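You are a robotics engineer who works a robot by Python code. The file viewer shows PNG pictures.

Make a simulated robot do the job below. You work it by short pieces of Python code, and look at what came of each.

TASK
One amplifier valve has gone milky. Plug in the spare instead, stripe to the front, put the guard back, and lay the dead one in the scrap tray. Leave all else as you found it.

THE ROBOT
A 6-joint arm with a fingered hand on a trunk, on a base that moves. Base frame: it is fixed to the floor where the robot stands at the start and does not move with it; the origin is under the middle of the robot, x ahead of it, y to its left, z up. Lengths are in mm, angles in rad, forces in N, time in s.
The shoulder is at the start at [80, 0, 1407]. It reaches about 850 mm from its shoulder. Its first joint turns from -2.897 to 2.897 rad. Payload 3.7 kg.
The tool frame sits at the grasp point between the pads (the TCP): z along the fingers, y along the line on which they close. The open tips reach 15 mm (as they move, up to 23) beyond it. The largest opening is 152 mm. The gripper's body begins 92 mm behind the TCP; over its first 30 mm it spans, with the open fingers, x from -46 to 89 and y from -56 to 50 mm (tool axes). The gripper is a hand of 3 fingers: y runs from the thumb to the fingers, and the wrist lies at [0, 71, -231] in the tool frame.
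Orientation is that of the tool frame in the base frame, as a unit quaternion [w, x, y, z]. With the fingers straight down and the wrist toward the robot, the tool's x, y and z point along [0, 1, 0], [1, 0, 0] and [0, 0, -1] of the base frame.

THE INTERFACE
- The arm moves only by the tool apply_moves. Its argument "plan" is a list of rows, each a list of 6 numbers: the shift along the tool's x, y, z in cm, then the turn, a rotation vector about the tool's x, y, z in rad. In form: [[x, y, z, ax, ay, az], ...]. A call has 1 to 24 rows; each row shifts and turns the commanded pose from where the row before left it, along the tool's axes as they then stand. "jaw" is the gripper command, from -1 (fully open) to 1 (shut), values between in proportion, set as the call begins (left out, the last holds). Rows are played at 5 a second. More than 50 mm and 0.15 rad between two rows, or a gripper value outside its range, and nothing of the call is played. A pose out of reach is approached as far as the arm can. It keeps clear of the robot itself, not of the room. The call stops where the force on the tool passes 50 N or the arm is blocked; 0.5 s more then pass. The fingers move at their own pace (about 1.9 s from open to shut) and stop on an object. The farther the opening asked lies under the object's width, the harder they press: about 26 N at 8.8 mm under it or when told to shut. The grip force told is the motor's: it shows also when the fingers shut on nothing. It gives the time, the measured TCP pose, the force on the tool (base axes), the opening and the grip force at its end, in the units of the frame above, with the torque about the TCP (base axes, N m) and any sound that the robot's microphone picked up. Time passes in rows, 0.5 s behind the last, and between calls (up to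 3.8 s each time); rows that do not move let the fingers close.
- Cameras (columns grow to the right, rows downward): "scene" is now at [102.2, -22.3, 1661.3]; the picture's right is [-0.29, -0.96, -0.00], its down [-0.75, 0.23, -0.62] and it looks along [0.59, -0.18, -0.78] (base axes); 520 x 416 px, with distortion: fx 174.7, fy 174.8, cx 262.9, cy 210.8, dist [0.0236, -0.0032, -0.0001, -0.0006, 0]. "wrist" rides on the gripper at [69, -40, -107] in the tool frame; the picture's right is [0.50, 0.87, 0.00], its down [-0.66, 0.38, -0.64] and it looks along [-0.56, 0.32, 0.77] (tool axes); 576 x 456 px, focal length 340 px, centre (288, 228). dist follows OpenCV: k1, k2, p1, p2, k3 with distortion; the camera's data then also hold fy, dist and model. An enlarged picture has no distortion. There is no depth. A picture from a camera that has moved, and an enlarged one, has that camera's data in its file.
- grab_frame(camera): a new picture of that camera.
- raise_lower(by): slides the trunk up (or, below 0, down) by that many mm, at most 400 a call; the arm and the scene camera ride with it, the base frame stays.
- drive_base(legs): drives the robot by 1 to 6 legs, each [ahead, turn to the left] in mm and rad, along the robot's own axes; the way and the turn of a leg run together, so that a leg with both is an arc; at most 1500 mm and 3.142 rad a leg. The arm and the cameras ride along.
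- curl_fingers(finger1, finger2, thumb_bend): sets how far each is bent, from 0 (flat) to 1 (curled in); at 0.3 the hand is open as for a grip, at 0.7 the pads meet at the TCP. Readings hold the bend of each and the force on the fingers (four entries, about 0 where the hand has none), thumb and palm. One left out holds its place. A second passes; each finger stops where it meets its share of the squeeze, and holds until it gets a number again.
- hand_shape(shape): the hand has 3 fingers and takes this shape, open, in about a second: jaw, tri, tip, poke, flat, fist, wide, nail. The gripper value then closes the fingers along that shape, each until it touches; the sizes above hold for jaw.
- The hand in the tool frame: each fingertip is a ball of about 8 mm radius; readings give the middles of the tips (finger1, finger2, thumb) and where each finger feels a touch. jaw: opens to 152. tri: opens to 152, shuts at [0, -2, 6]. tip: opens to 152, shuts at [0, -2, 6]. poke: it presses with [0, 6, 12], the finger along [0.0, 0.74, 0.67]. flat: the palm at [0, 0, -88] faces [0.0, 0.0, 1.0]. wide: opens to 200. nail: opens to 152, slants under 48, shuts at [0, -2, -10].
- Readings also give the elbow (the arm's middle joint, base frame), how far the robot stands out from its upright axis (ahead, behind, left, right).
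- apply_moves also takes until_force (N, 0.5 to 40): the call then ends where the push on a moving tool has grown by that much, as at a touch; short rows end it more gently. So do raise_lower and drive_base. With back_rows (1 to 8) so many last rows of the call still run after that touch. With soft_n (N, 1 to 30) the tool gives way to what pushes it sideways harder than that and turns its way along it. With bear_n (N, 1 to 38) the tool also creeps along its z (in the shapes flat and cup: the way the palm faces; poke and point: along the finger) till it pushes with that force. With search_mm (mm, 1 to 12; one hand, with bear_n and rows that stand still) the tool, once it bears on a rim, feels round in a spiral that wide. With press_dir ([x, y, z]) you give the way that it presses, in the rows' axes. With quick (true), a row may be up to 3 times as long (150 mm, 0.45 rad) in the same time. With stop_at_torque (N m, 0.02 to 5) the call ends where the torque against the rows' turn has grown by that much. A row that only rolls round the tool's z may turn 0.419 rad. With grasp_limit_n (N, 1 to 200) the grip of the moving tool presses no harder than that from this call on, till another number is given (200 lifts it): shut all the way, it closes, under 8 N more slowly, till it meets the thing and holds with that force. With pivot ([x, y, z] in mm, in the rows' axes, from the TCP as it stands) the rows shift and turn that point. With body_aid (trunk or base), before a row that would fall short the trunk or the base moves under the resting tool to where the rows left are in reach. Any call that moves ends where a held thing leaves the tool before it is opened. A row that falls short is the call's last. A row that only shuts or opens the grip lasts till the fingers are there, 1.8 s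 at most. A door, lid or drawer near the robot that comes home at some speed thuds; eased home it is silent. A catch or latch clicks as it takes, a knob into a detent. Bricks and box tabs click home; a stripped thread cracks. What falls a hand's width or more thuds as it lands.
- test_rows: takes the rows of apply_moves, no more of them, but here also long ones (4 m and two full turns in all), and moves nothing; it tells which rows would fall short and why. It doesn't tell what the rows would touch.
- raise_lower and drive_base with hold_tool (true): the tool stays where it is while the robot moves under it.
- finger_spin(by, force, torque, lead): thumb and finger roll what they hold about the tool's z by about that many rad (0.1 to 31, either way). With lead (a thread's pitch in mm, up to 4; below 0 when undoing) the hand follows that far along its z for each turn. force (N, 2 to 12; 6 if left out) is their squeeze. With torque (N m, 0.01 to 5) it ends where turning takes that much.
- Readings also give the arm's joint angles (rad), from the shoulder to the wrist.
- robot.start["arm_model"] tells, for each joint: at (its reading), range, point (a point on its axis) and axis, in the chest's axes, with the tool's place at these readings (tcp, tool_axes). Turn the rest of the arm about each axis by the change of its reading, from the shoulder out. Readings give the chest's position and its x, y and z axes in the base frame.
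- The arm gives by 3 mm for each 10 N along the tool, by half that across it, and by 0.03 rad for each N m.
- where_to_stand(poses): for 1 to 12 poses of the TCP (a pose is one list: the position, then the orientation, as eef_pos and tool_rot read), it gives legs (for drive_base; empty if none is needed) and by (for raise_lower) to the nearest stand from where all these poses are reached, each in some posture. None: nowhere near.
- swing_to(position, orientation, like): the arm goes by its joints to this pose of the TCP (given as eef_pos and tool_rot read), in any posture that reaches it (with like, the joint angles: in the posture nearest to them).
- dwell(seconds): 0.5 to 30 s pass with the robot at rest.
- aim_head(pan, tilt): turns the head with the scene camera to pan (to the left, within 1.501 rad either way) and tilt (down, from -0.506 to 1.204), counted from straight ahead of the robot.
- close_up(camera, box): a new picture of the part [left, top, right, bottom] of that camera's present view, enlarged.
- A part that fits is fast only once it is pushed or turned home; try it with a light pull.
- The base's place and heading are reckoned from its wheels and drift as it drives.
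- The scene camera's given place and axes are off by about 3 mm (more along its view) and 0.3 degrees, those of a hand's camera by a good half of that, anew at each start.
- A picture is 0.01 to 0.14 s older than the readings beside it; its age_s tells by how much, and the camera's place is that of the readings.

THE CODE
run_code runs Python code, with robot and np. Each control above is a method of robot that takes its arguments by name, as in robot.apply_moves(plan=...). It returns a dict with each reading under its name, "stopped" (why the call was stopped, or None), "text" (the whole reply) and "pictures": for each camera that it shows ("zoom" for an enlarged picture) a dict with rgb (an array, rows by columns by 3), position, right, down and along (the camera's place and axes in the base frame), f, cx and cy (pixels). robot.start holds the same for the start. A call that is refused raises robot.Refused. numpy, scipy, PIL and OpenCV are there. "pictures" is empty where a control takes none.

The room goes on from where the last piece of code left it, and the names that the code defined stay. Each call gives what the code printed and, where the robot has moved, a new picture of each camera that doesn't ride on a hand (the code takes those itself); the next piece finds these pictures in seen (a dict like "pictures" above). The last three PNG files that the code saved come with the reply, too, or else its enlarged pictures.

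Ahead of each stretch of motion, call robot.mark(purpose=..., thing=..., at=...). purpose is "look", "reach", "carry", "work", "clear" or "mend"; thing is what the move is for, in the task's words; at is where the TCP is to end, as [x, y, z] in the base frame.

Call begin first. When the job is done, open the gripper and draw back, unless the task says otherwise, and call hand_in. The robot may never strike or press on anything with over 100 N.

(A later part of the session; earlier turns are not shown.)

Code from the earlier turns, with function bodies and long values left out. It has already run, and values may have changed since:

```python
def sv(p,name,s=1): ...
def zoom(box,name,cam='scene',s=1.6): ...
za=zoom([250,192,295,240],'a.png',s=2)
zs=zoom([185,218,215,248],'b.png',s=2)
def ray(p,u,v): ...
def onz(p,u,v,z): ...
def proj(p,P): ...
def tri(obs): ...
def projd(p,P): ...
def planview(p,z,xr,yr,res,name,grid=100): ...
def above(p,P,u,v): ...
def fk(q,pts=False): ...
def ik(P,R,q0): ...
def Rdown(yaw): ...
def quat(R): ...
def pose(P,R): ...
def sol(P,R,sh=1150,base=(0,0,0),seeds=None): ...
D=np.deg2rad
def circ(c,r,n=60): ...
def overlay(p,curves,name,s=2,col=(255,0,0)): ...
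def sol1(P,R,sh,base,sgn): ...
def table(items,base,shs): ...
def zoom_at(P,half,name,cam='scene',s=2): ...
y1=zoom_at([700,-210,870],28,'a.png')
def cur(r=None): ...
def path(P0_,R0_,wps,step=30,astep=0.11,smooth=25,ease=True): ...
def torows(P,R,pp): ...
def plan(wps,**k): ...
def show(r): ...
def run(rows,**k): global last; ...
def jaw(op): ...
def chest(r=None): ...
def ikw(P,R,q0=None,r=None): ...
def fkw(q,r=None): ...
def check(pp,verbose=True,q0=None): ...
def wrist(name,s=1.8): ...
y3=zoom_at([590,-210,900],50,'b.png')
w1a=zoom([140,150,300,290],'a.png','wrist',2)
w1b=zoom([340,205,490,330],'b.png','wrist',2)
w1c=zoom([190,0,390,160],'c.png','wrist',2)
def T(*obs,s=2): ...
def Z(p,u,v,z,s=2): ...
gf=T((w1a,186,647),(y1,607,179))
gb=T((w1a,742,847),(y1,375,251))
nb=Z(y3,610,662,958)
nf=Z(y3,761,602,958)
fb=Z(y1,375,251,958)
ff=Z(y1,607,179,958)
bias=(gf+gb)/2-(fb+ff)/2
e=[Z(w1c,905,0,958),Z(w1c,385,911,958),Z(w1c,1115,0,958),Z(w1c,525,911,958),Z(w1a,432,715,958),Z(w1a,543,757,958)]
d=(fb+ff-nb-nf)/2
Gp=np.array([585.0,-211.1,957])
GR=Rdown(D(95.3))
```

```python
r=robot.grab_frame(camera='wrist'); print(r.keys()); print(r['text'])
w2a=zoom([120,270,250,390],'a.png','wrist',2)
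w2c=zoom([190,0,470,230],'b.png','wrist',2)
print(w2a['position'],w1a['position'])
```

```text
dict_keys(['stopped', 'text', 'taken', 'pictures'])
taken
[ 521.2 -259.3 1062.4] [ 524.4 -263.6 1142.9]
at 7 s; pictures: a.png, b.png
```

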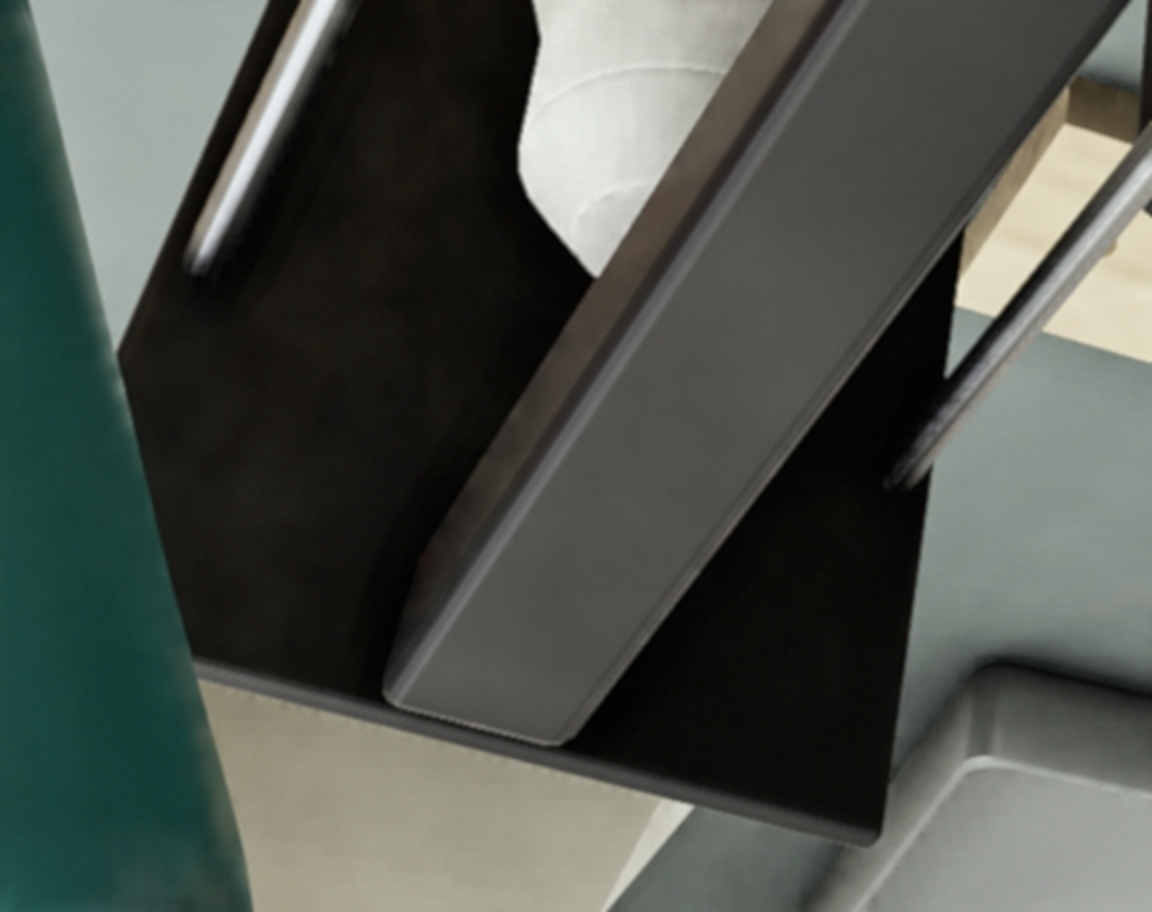

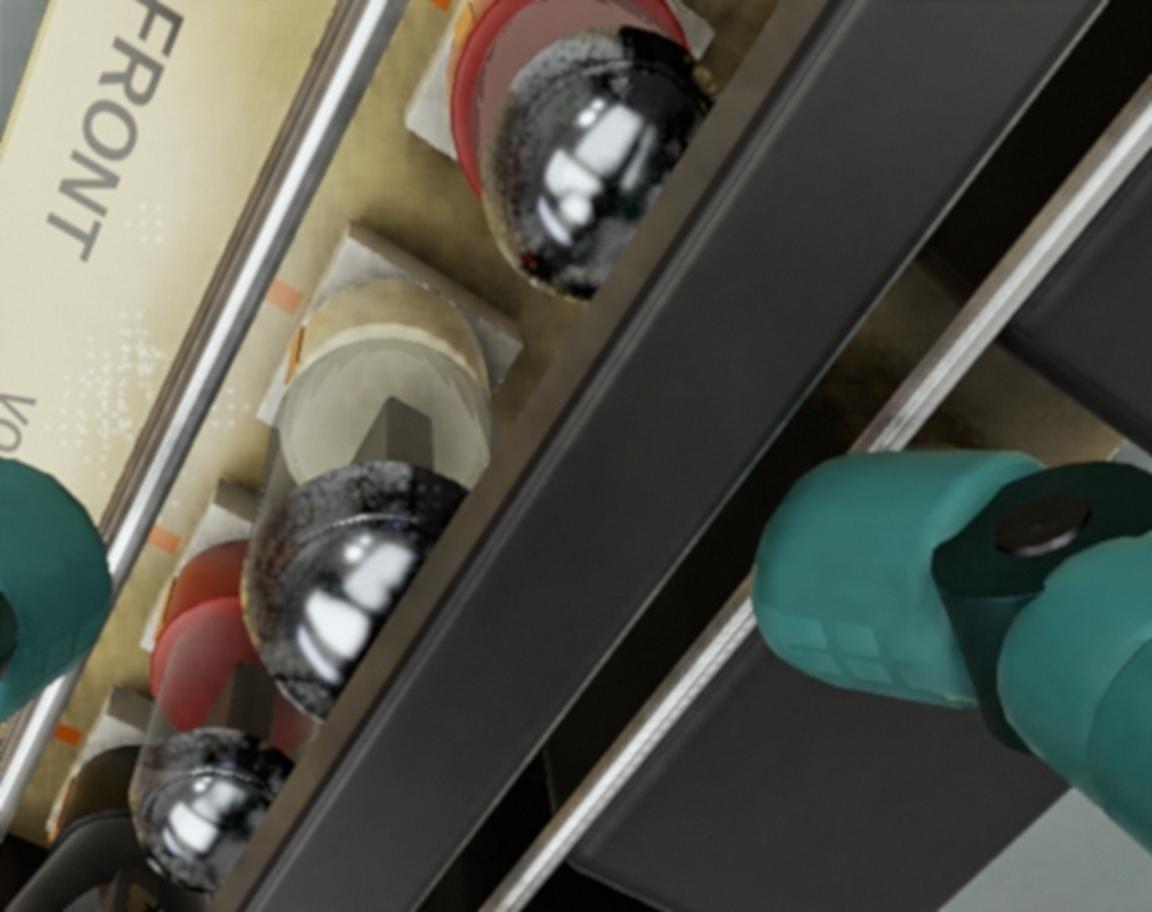

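```python
T((w1a,742,847),(w2a,876,846)); a=T((w1a,430,715),(w2a,387,698)); b=T((w1a,543,757),(w2a,563,745))
T((w1a,285,465),(w2a,198,270))
print('socket corners'); c1=T((w1c,539,157),(w2c,349,234)); c2=T((w1c,430,372),(w2c,258,416)); T((w1c,378,480),(w2c,215,503)); T((w1c,288,661),(w2c,142,645)); T((w1c,243,748),(w2c,107,715))
print('marks'); T((w1c,462,235),(w2c,284,298)); T((w1c,315,537),(w2c,163,540)); T((w1c,191,786),(w2c,66,735))
P,R=cur()
for z in (955,958):
    e=np.array([Z(w2c,838,0,z),Z(w2c,243,911,z),Z(w2c,1106,0,z),Z(w2c,405,911,z),Z(w2a,387,698,z),Z(w2a,563,745,z)])
    print((e-P)@R)
print(R.T@(w2a['position']-P), R.T@w2a['along'],R.T@w2a['right'])
```

```text
[ 719.66 -168.64  957.8 ] [[0.2, 0.0], [-0.4, -0.1]]
[ 721.38 -211.04  957.07] [[-0.1, -0.1], [0.1, -0.1]]
[ 719.92 -196.74  957.28] [[-0.3, -0.1], [0.5, 0.0]]
[ 724.62 -236.47  924.75] [[1.1, 0.4], [-1.7, -0.7]]
socket corners
[ 572.01 -234.43  827.35] [[0.9, 0.3], [-0.8, -0.4]]
[ 603.92 -231.95  831.64] [[1.3, 0.5], [-1.2, -0.6]]
[ 622.13 -230.01  830.48] [[1.2, 0.5], [-1.0, -0.5]]
[ 656.44 -226.78  827.99] [[0.8, 0.3], [-0.7, -0.3]]
[ 673.12 -225.55  830.31] [[1.1, 0.5], [-1.0, -0.5]]
marks
[ 587.65 -237.45  822.34] [[1.1, 0.5], [-1.0, -0.5]]
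[ 640.13 -232.55  817.12] [[0.4, 0.1], [-0.4, -0.2]]
[ 691.14 -228.3   817.24] [[0.5, 0.2], [-0.5, -0.2]]
[[  71.83   -8.92   -0.37]
 [ -19.53   -9.43   -0.92]
 [  80.7     6.59   -0.31]
 [ -11.23    5.21   -0.87]
 [-140.6    -9.86   -1.65]
 [-140.91    4.82   -1.64]]
[[  71.72   -9.78   -3.37]
 [ -17.09  -10.27   -3.91]
 [  80.34    5.3    -3.32]
 [  -9.02    3.96   -3.85]
 [-134.78  -10.7    -4.61]
 [-135.08    3.58   -4.61]]
[  67.87  -39.63 -107.81] [-0.56  0.32  0.76] [ 0.5   0.87 -0.  ]
at 7 s; pictures: none, as the robot has not moved
```

```python
P,R=cur()
d=np.array([3.0,3.0,1.8])
rows=torows(P,R,[(P+d,GR)])+[[0]*6]*3
run(rows,jaw=1,grasp_limit_n=22)
w3=wrist('a.png'); y5=zoom_at([440,-228,830],14,'b.png')
w3a=zoom([120,270,250,390],'c.png','wrist',2)
```

```text
t 8.1 stop None P [ 587.  -209.9  957.6] yaw 95.4 z [0.002, -0.002, -1.0]
 F [-0.3, -0.3, -0.1] T [-0.01, 0.05, 0.02] w 36.2 grip 0.2 ff [0.0, 0.1, 0.0, 0.1, 0.1, 0.0]
 tips [[24.4, 14.1, 5.2], [-24.2, 14.0, 6.1], [0.0, -26.3, 6.4]] q [0.314, 0.508, 0.0, 1.428, -0.635, -1.606, -2.107] chest [69.2, -1.2, 1407.3]
  ['mean force: [-0.3, 0.3, -0.14]', "joints allow a turn about the tool's z of: [0.873, -0.873]"]
at 9 s; pictures: scene, a.png, b.png, c.png
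```

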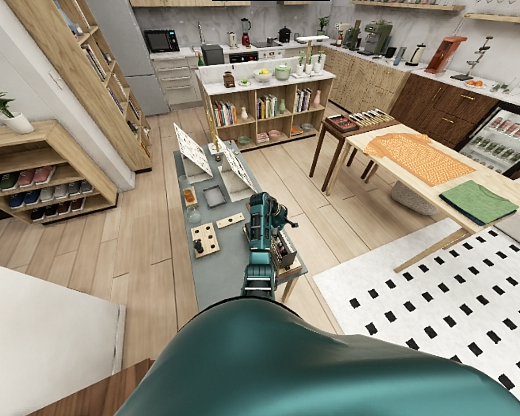

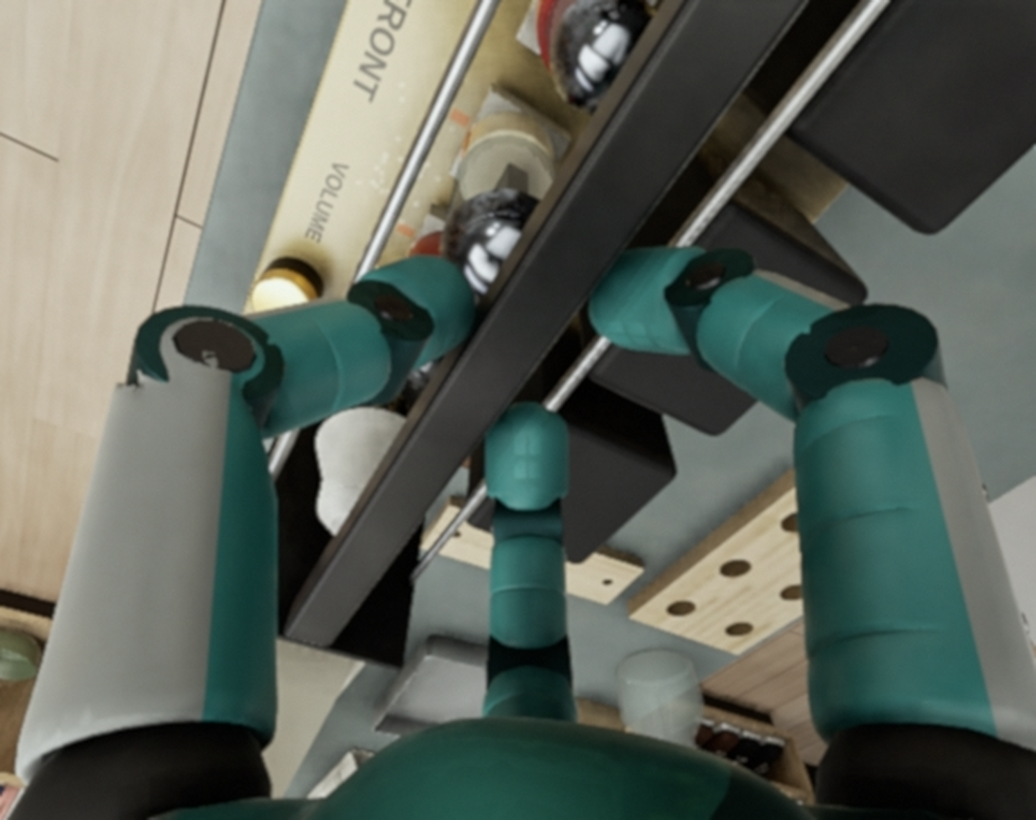

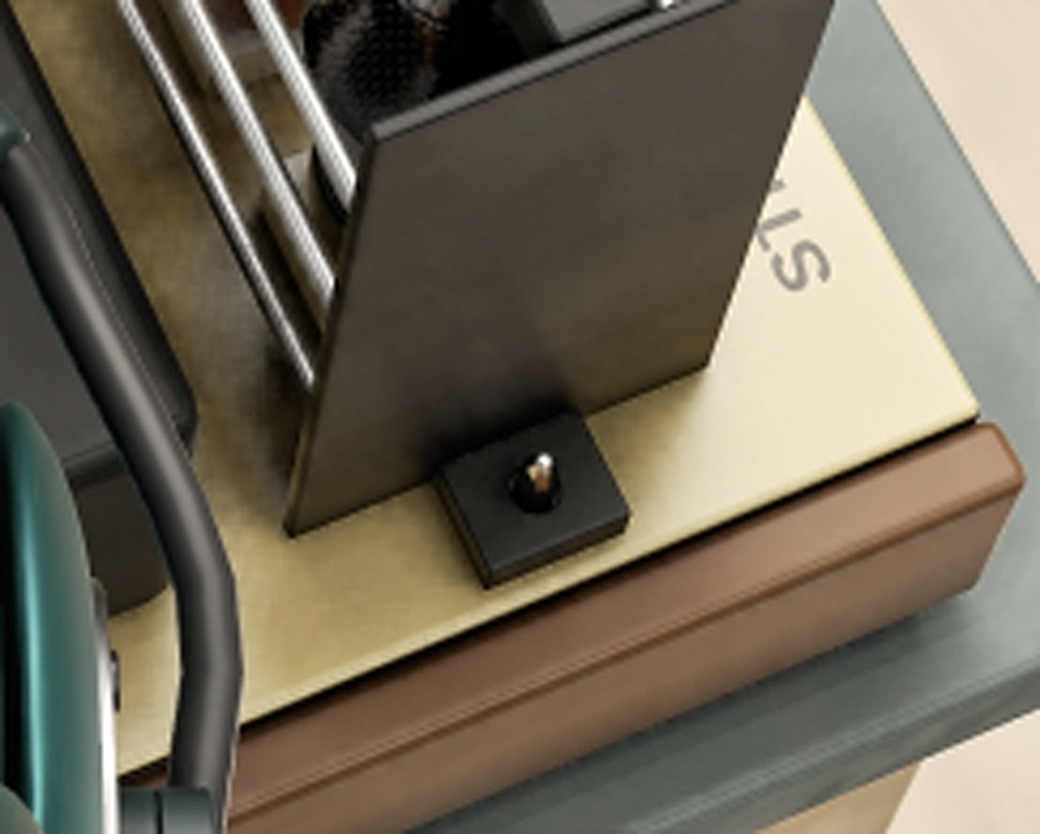

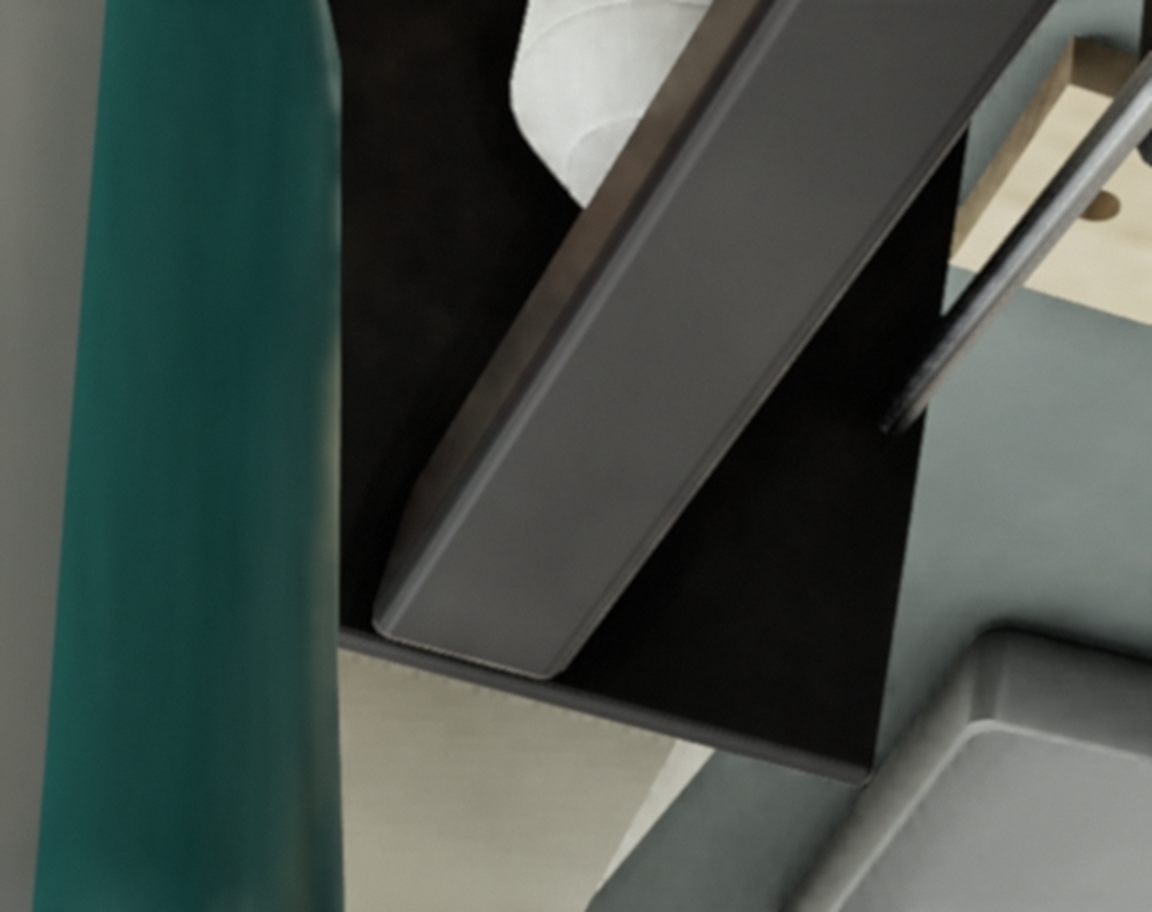

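```python
last=robot.dwell(seconds=0.5); show(last)
G0=cur(); G0tips=np.array(last['fingertips'])
w3=wrist('a.png'); w3a=zoom([120,270,250,390],'c.png','wrist',2); w3c=zoom([190,0,470,230],'d.png','wrist',2)
y5=zoom_at([440,-228,830],14,'b.png')
```

```text
t 9.3 stop None P [ 586.6 -209.3  957. ] yaw 95.4 z [0.002, -0.002, -1.0]
 F [-0.9, 0.9, 0.5] T [-0.01, -0.01, -0.01] w 16.5 grip 1.2 ff [2.6, 0.2, 0.0, 0.0, 1.6, 0.0]
 tips [[9.1, 5.8, 7.9], [-11.8, 7.3, 5.4], [-0.5, -23.9, 6.9]] q [0.312, 0.508, 0.0, 1.429, -0.635, -1.607, -2.107] chest [68.9, 0.7, 1407.2]
  ['mean force: [-0.61, 0.74, 0.18]', 'touch: [[10.0, -1.1, 7.9], -, [0.1, -16.3, 6.7]]']
at 9 s; pictures: scene, c.png, d.png, b.png
```

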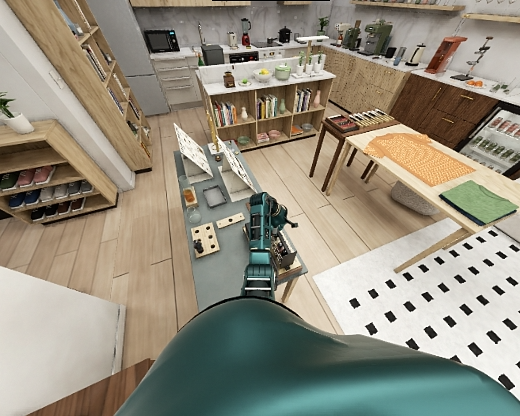

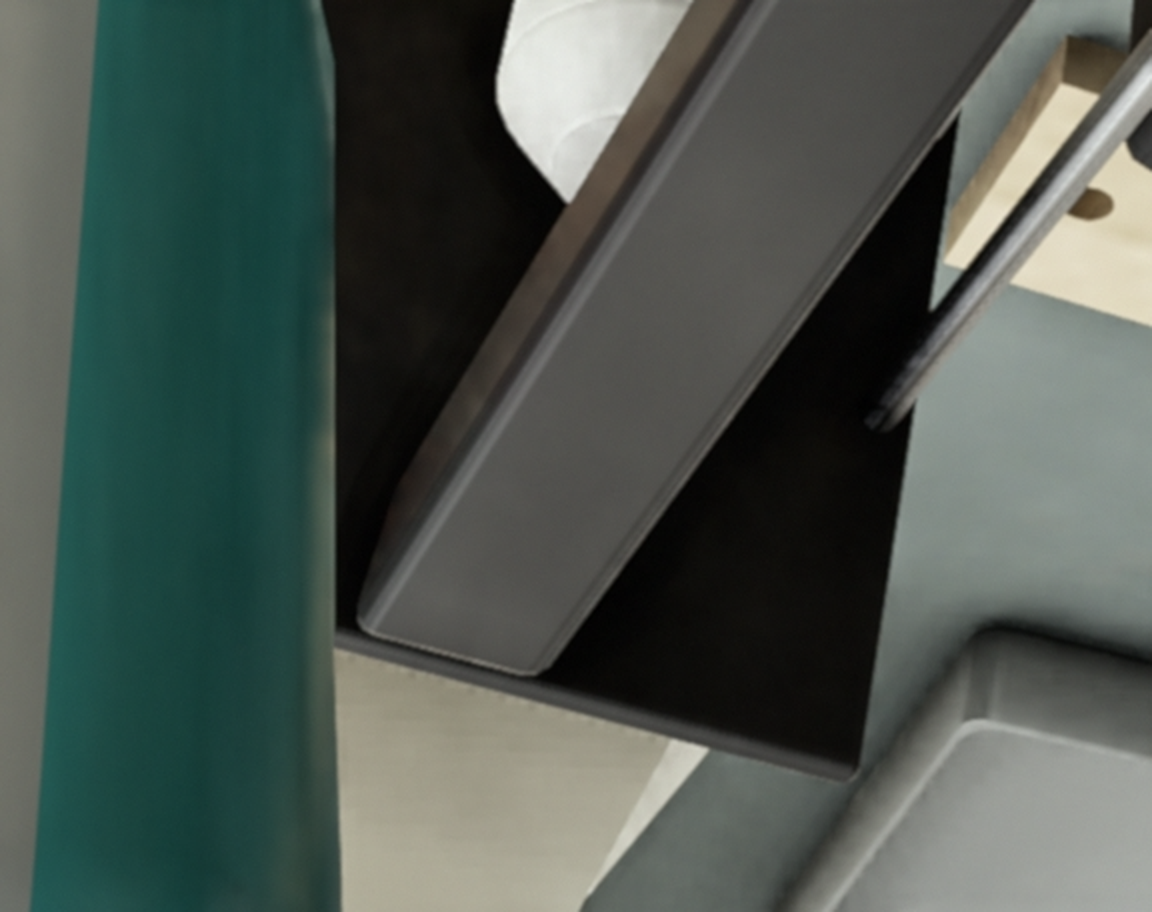

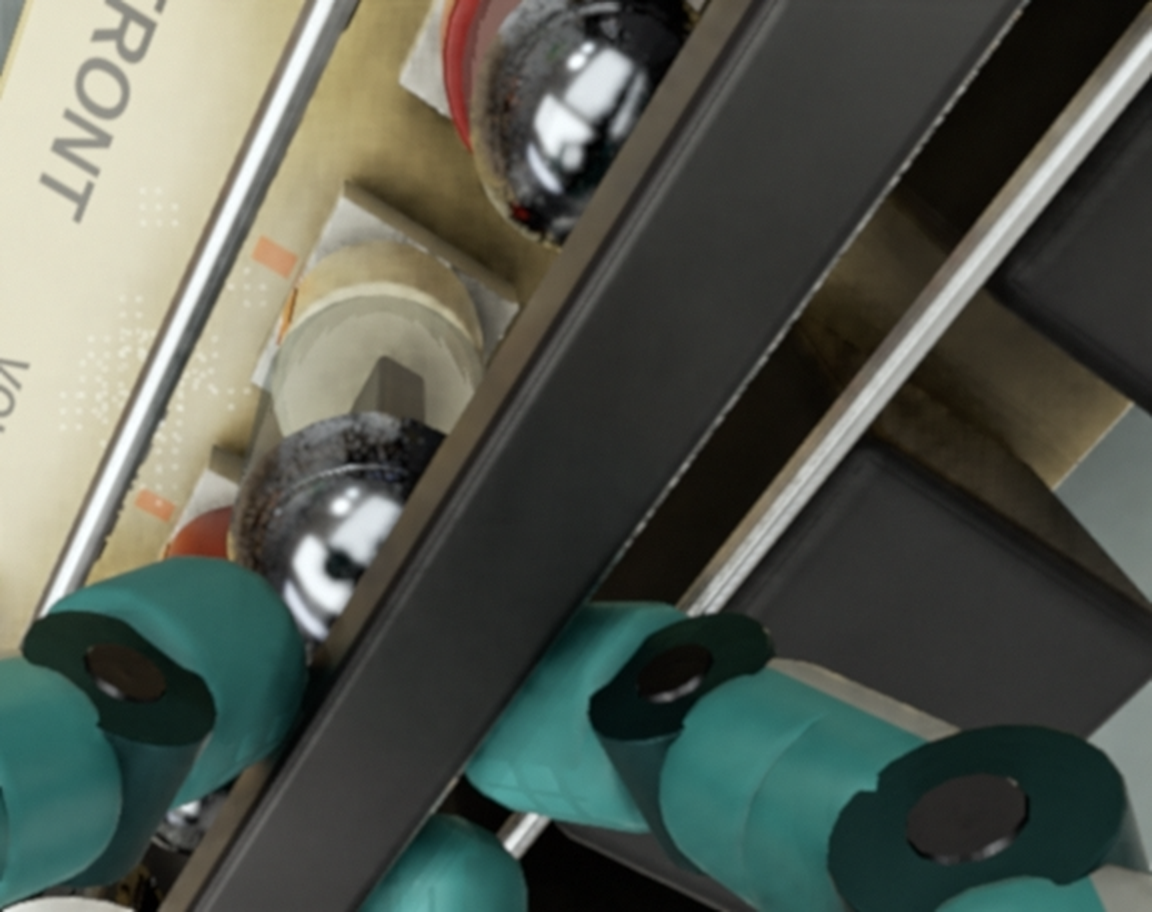

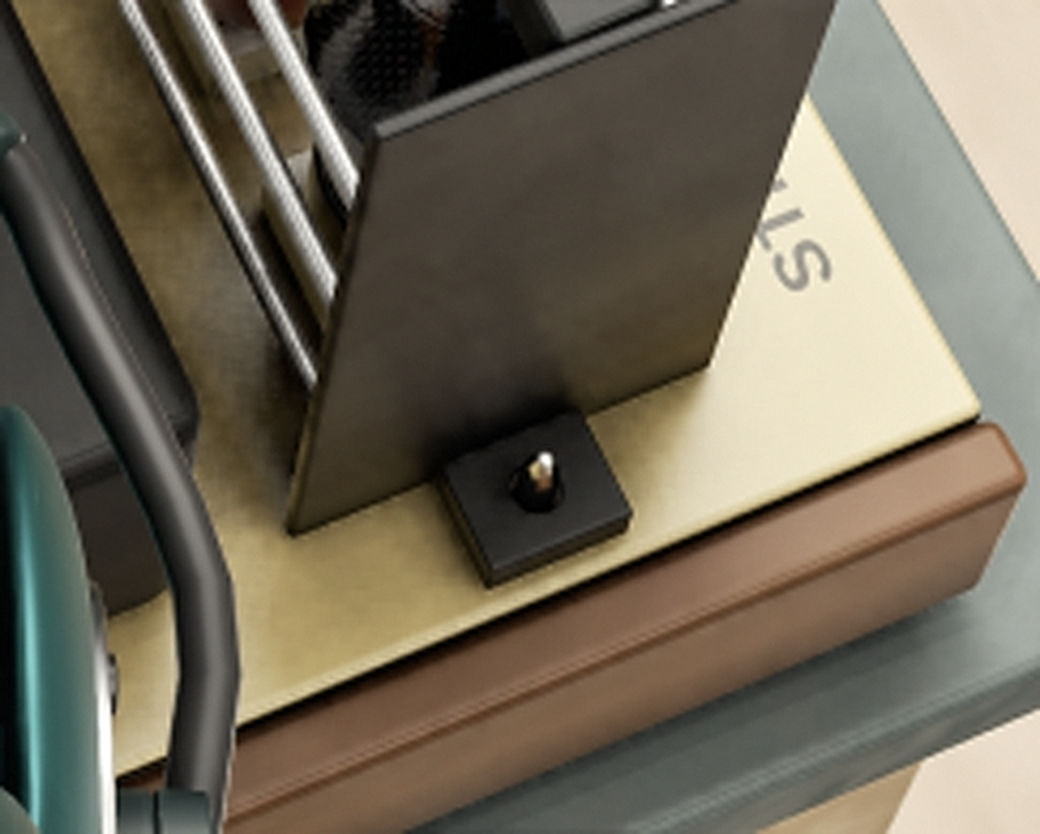

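```python
last=robot.dwell(seconds=1.0); show(last)
G0=cur(); G0tips=np.array(last['fingertips'])
w3=wrist('a.png'); w3a=zoom([120,270,250,390],'c.png','wrist',2); w3c=zoom([190,0,470,230],'d.png','wrist',2)
y5=zoom_at([440,-228,830],14,'b.png')
```

```text
t 10.3 stop None P [ 586.6 -209.8  956.5] yaw 95.3 z [0.0, -0.004, -1.0]
 F [-0.9, -0.2, 0.2] T [-0.05, -0.01, 0.03] w 16.1 grip 22.3 ff [22.4, 18.2, 0.0, 0.0, 24.8, 0.0]
 tips [[5.9, 2.7, 4.7], [-5.9, 3.4, 2.9], [-0.5, -22.9, 5.8]] q [0.312, 0.506, 0.0, 1.428, -0.637, -1.606, -2.105] chest [69.0, 0.4, 1407.2]
  ['mean force: [-0.82, 0.41, 0.32]', 'touch: [[4.1, -0.4, 5.5], [-3.8, -0.6, 4.5], [0.1, -17.8, 5.8]]']
at 10 s; pictures: scene, c.png, d.png, b.png
```

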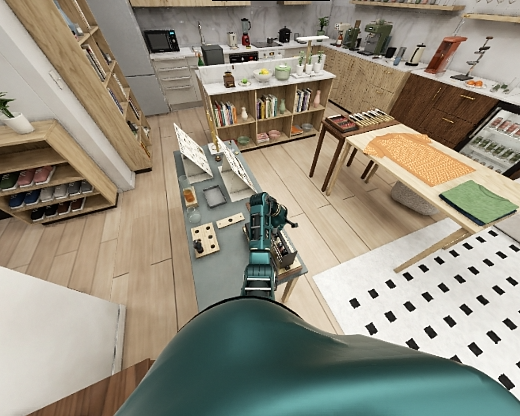

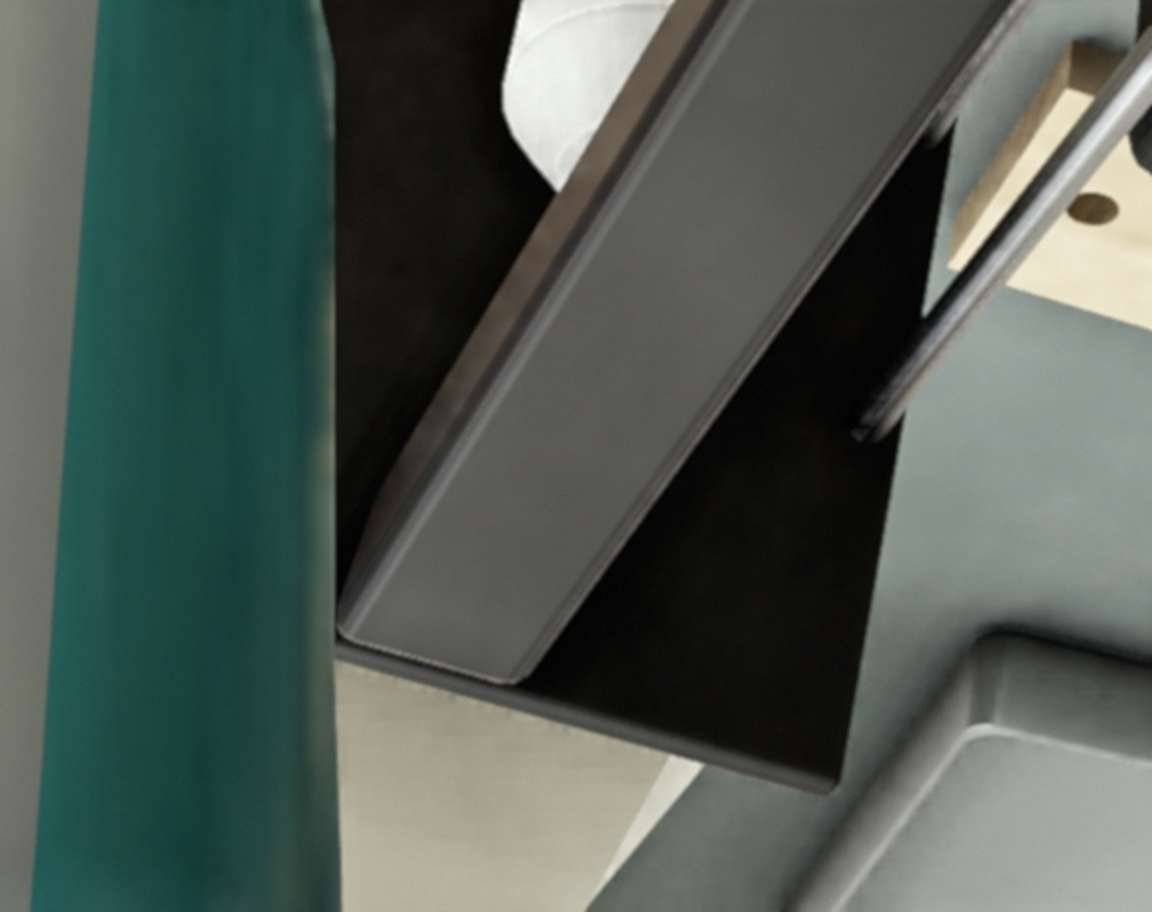

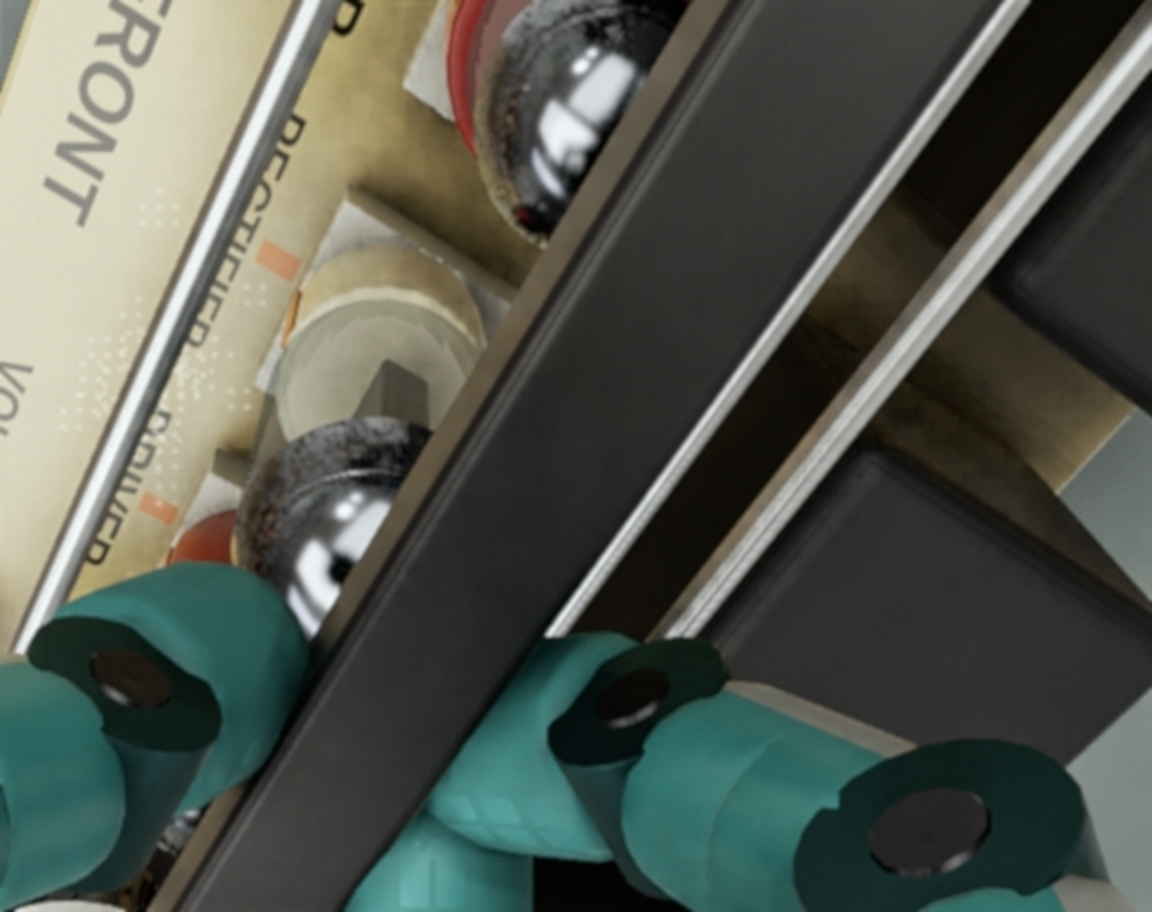

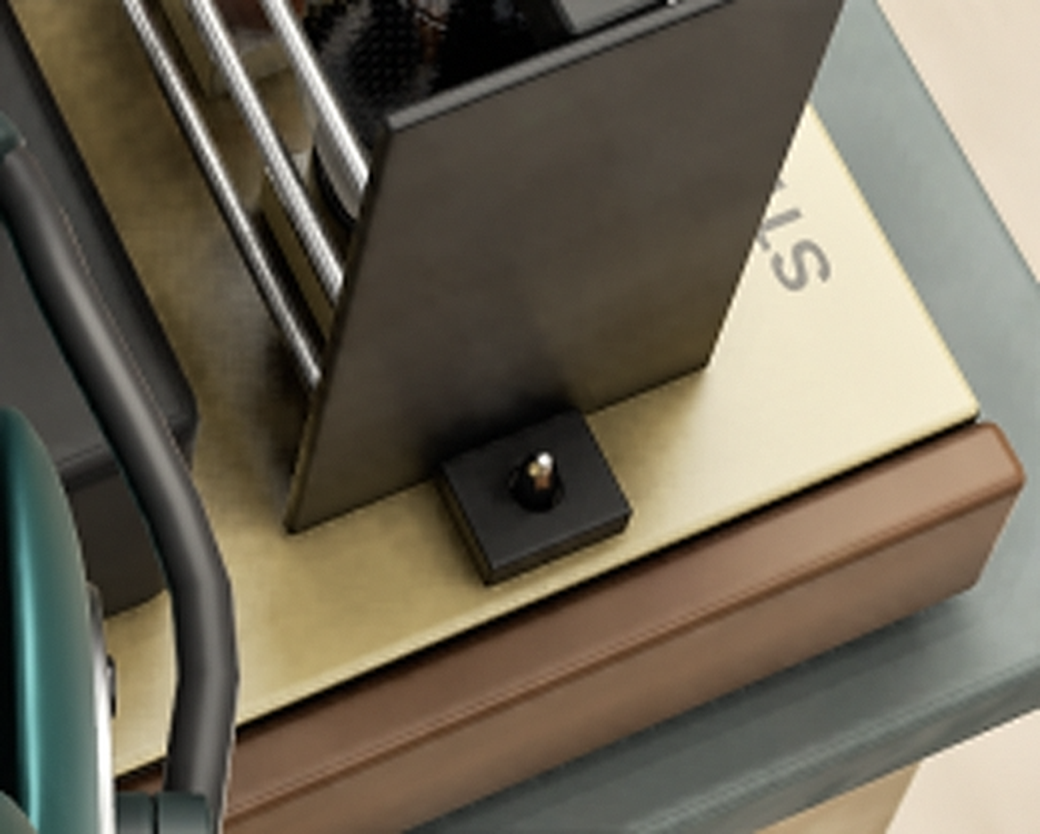

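```python
robot.mark(purpose='carry',thing='guard',at=[622,-10,893])
P,R=cur()
pp=[(P+[0,1.5,3],R),(P+[0,1.5,9],R),(P+[0,1.5,17],R),(P+[0,1.5,27],R),(P+[0,1.5,36],R)]
run(torows(P,R,pp),until_force=14)
w4=wrist('a.png'); w4a=zoom([120,270,250,390],'c.png','wrist',2)
y6=zoom_at([440,-228,845],18,'b.png')
```

```text
t 12.2 stop None P [ 588.1 -210.3  993.7] yaw 95.4 z [0.0, 0.0, -1.0]
 F [0.9, -0.5, -4.0] T [0.01, 0.01, -0.02] w 16.0 grip 22.1 ff [22.3, 19.7, 0.0, 0.0, 23.3, 0.1]
 tips [[5.9, 2.7, 4.7], [-5.9, 3.4, 2.9], [-0.6, -22.8, 6.9]] q [0.311, 0.539, 0.0, 1.515, -0.641, -1.703, -2.176] chest [70.5, 0.7, 1406.7]
  ['touch: [[2.9, 0.3, 4.9], [-2.2, 0.4, 4.2], [0.1, -18.0, 5.3]]', "joints allow a turn about the tool's z of: [0.524, -0.873]"]
at 12 s; pictures: scene, a.png, c.png, b.png
```

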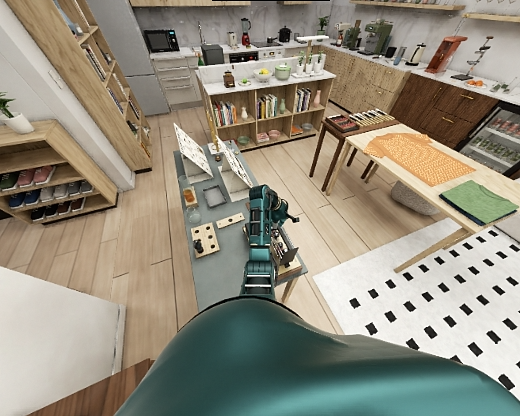

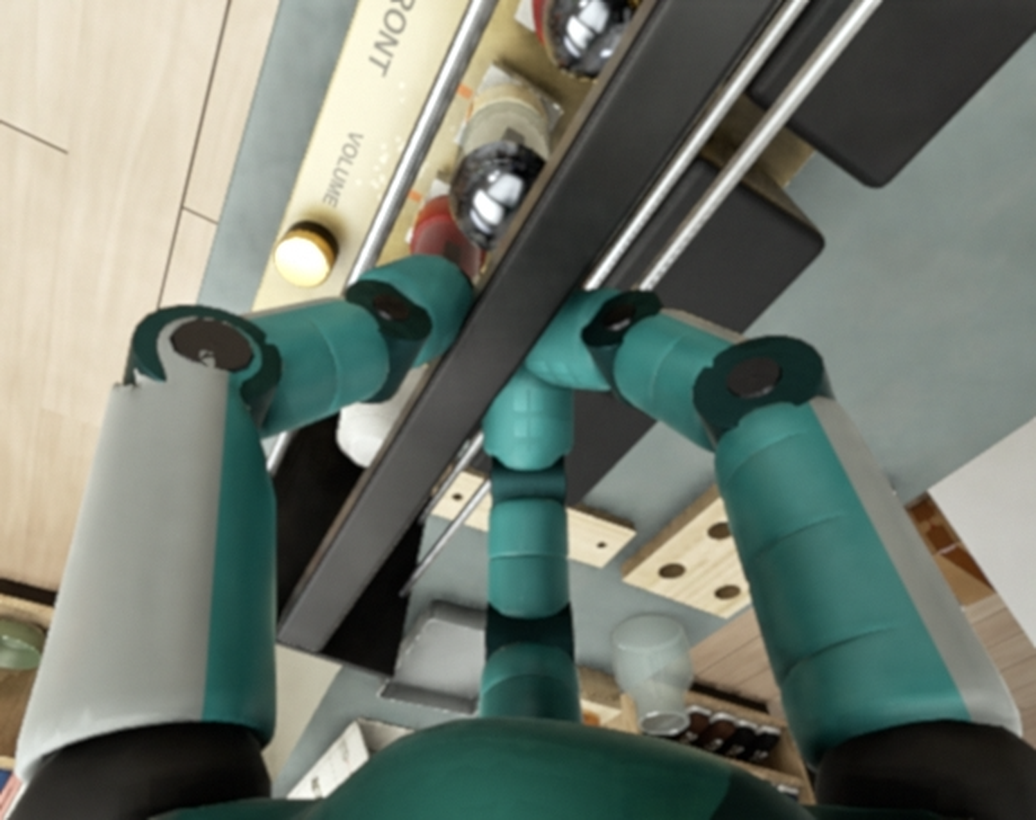

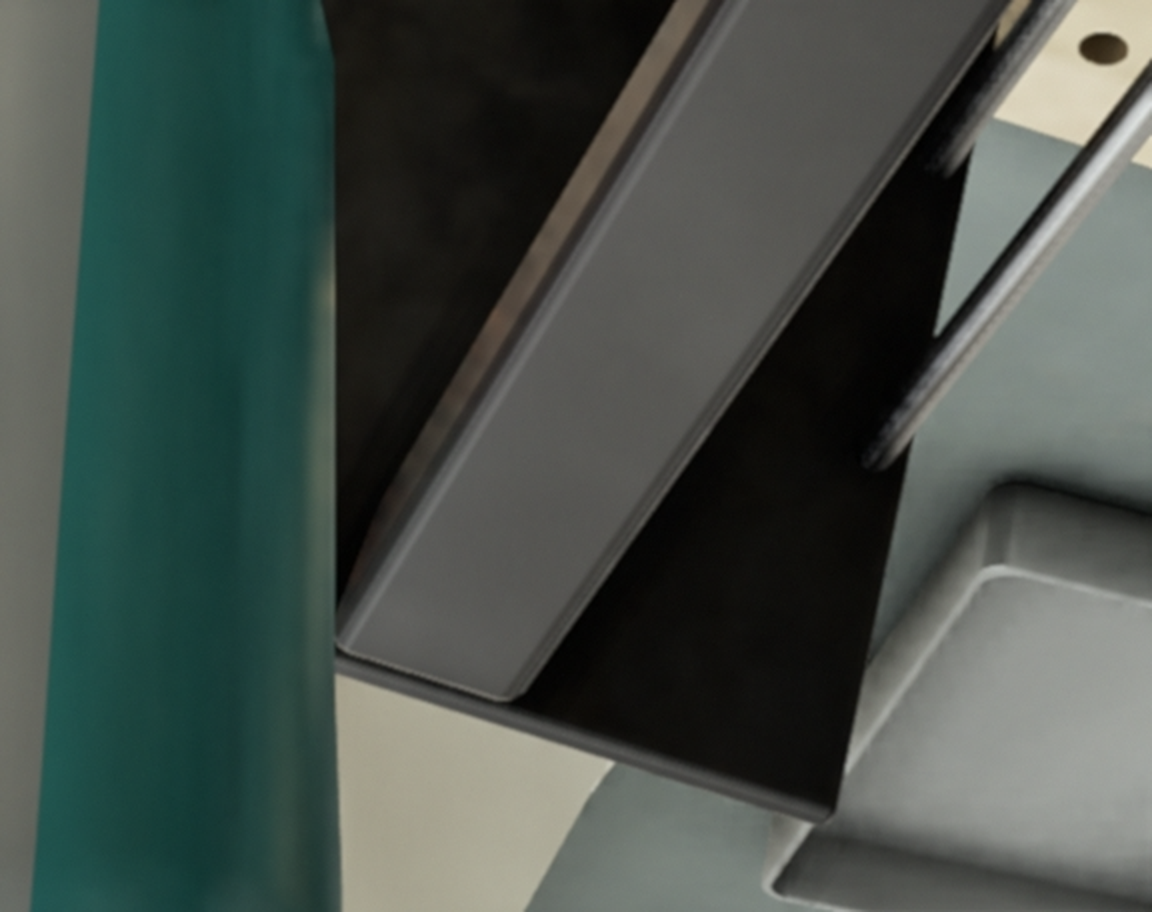

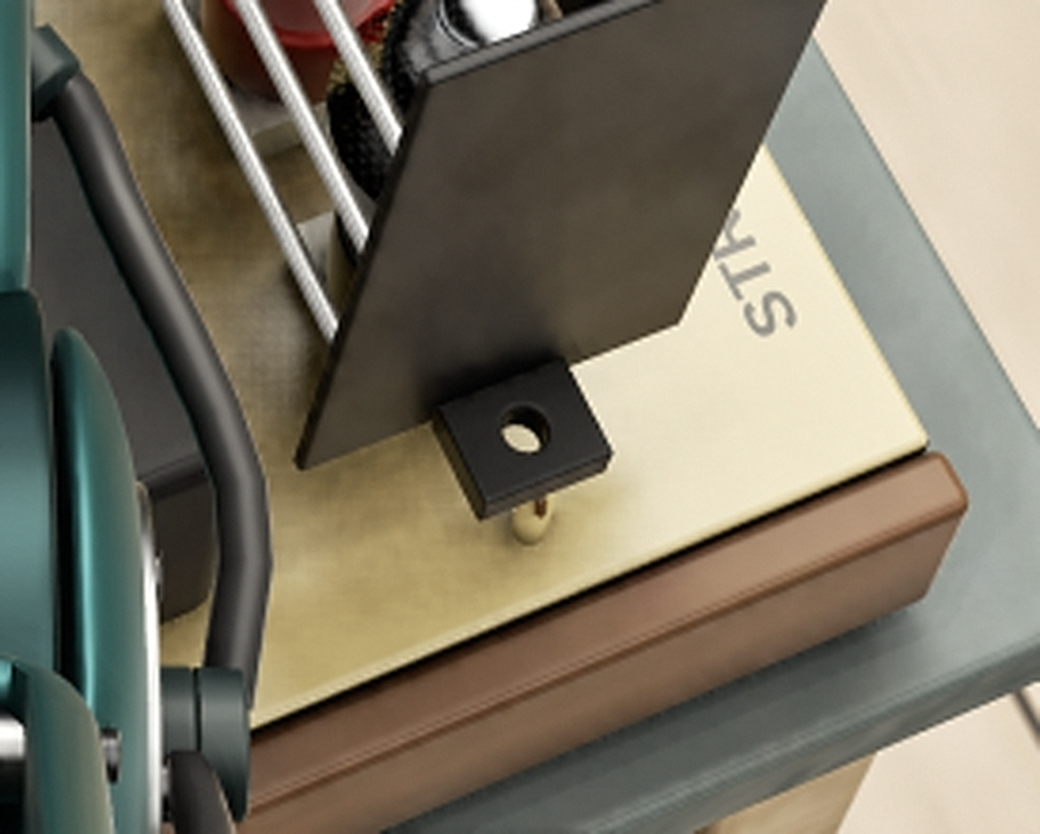

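```python
b0=Z(y5,287,533,818); f0=Z(y5,709,366,818); print(b0,f0,Z(y5,388,119,958))
for zz in (852,855,858):
    print(zz,Z(y6,300,467,zz),Z(y6,680,322,zz),Z(y6,427,72,zz+140))
print('rest',Z(w3a,838,793,957.5),Z(w3a,862,437,925),Z(w3a,935,137,888))
print('now',Z(w4a,835,821,995),Z(w4a,875,467,962),Z(w4a,940,170,925), Z(w4a,512,700,994.5),Z(w3a,520,683,957.5))
```

```text
[ 440.33 -190.3   818.  ] [ 445.63 -260.75  818.  ] [ 443.09 -194.06  958.  ]
852 [ 443.27 -186.3   852.  ] [ 447.87 -255.28  852.  ] [ 444.84 -195.12  992.  ]
855 [ 442.26 -185.7   855.  ] [ 446.85 -254.41  855.  ] [ 443.61 -194.34  995.  ]
858 [ 441.26 -185.09  858.  ] [ 445.83 -253.55  858.  ] [ 442.39 -193.57  998.  ]
rest [ 720.44 -168.83  957.5 ] [ 719.36 -172.72  925.  ] [ 719.36 -170.49  888.  ]
now [ 723.11 -170.01  995.  ] [ 722.79 -171.74  962.  ] [ 724.  -169.4  925. ] [ 721.09 -199.83  994.5 ] [ 719.35 -197.91  957.5 ]
at 12 s; pictures: none, as the robot has not moved
```

```python
P,R=cur()
wps=[([588,-212,1030],R),([590,-212,1068],R),([603,-140,1064],Rdown(D(96))),([612,-45,1046],Rdown(D(97.5))),([602,-12,1005],Rdown(D(98))),([590,-8,950],Rdown(D(98))),([590,-8,915],Rdown(D(98)))]
pp=path(P,R,wps,step=22,smooth=14)
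check(pp); rows=torows(P,R,pp); print(len(rows)); print(robot.test_rows(plan=rows)['text'])
```

```text
[ 588. -211. 1003.] [ 0.32  0.55  0.    1.54 -0.64 -1.73 -2.2 ] 0.0 [ 349.  -64. 1134.]
[ 588. -212. 1021.] [ 0.32  0.58  0.    1.57 -0.64 -1.77 -2.24] 0.0 [ 355.  -66. 1139.]
[ 589. -212. 1043.] [ 0.32  0.61  0.    1.6  -0.65 -1.82 -2.28] 0.0 [ 362.  -69. 1146.]
[ 590. -210. 1062.] [ 0.31  0.64  0.    1.62 -0.66 -1.87 -2.31] 0.0 [ 370.  -70. 1153.]
[ 593. -195. 1067.] [ 0.28  0.64  0.    1.64 -0.68 -1.9  -2.3 ] 0.0 [ 373.  -63. 1154.]
[ 597. -174. 1066.] [ 0.23  0.63  0.    1.65 -0.7  -1.92 -2.28] 0.0 [ 375.  -52. 1152.]
[ 601. -153. 1065.] [ 0.19  0.63  0.    1.65 -0.72 -1.94 -2.25] 0.0 [ 376.  -41. 1151.]
[ 604. -132. 1062.] [ 0.14  0.62  0.    1.65 -0.74 -1.96 -2.22] 0.0 [ 376.  -31. 1150.]
[ 606. -111. 1059.] [ 0.09  0.62  0.    1.65 -0.75 -1.97 -2.19] 0.0 [ 375.  -20. 1148.]
[ 608.  -90. 1055.] [ 0.05  0.61  0.    1.64 -0.77 -1.98 -2.15] 0.0 [ 374.   -9. 1147.]
[ 610.  -69. 1051.] [ 0.    0.61  0.    1.63 -0.78 -2.   -2.12] 0.0 [ 374.    1. 1146.]
[ 611.  -49. 1045.] [-0.04  0.6   0.    1.62 -0.78 -2.   -2.08] 0.0 [ 372.   11. 1145.]
[ 609.  -34. 1032.] [-0.08  0.58  0.    1.61 -0.78 -2.   -2.03] 0.0 [ 366.   18. 1140.]
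[ 605.  -21. 1016.] [-0.11  0.55  0.    1.59 -0.78 -1.98 -1.98] 0.0 [ 357.   24. 1134.]
[600. -12. 998.] [-0.13  0.52  0.    1.58 -0.77 -1.96 -1.93] 0.0 [ 349.   27. 1128.]
[596. -10. 977.] [-0.13  0.49  0.    1.55 -0.75 -1.92 -1.89] 0.0 [ 339.   27. 1121.]
[592.  -9. 956.] [-0.14  0.46  0.    1.52 -0.74 -1.88 -1.84] 0.0 [ 330.   26. 1115.]
[590.  -8. 935.] [-0.14  0.43  0.    1.48 -0.73 -1.83 -1.79] 0.0 [ 324.   26. 1112.]
[590.  -8. 921.] [-0.14  0.43  0.    1.43 -0.72 -1.79 -1.76] 0.0 [ 322.   25. 1111.]
[590.  -8. 915.] [-0.14  0.42  0.    1.42 -0.72 -1.78 -1.74] 0.0 [ 321.   25. 1110.]
20
every row is in reach
fingertips at the last pose, as now bent (base frame): [[585.0, -4.0, 908.0], [597.0, -3.0, 910.0], [594.0, -29.0, 906.0]]
at 12 s; pictures: scene
```

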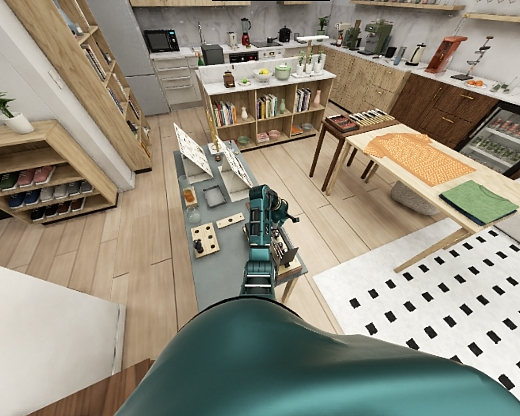

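```python
wps=[([588,-212,1030],R),([590,-212,1068],R),([608,-140,1064],Rdown(D(96))),([622,-45,1046],Rdown(D(97.5))),([610,-12,1005],Rdown(D(98))),([592,-8,950],Rdown(D(98))),([592,-8,915],Rdown(D(98)))]
pp=path(P,R,wps,step=22,smooth=14)
robot.mark(purpose='carry',thing='guard',at=[592,-8,893])
run(torows(P,R,pp))
w5=wrist('a.png'); w5a=zoom([120,270,250,390],'c.png','wrist',2)
y7=zoom_at([590,-110,830],55,'b.png')
```

```text
t 16.6 stop None P [593.9  -5.  914. ] yaw 97.5 z [-0.002, -0.004, -1.0]
 F [0.0, 0.0, -4.7] T [0.07, 0.0, -0.02] w 15.9 grip 21.4 ff [23.3, 0.0, 0.0, 0.1, 23.1, 0.0]
 tips [[4.7, 3.3, 5.1], [-5.2, 2.8, 3.5], [-0.6, -22.8, 6.9]] q [-0.148, 0.442, 0.0, 1.375, -0.719, -1.772, -1.719] chest [70.7, 1.1, 1406.7]
  ['touch: [[3.1, 0.2, 5.0], -, [0.2, -18.6, 5.2]]', "joints allow a turn about the tool's z of: [0.349, -1.222]"]
at 17 s; pictures: scene, a.png, c.png, b.png
```

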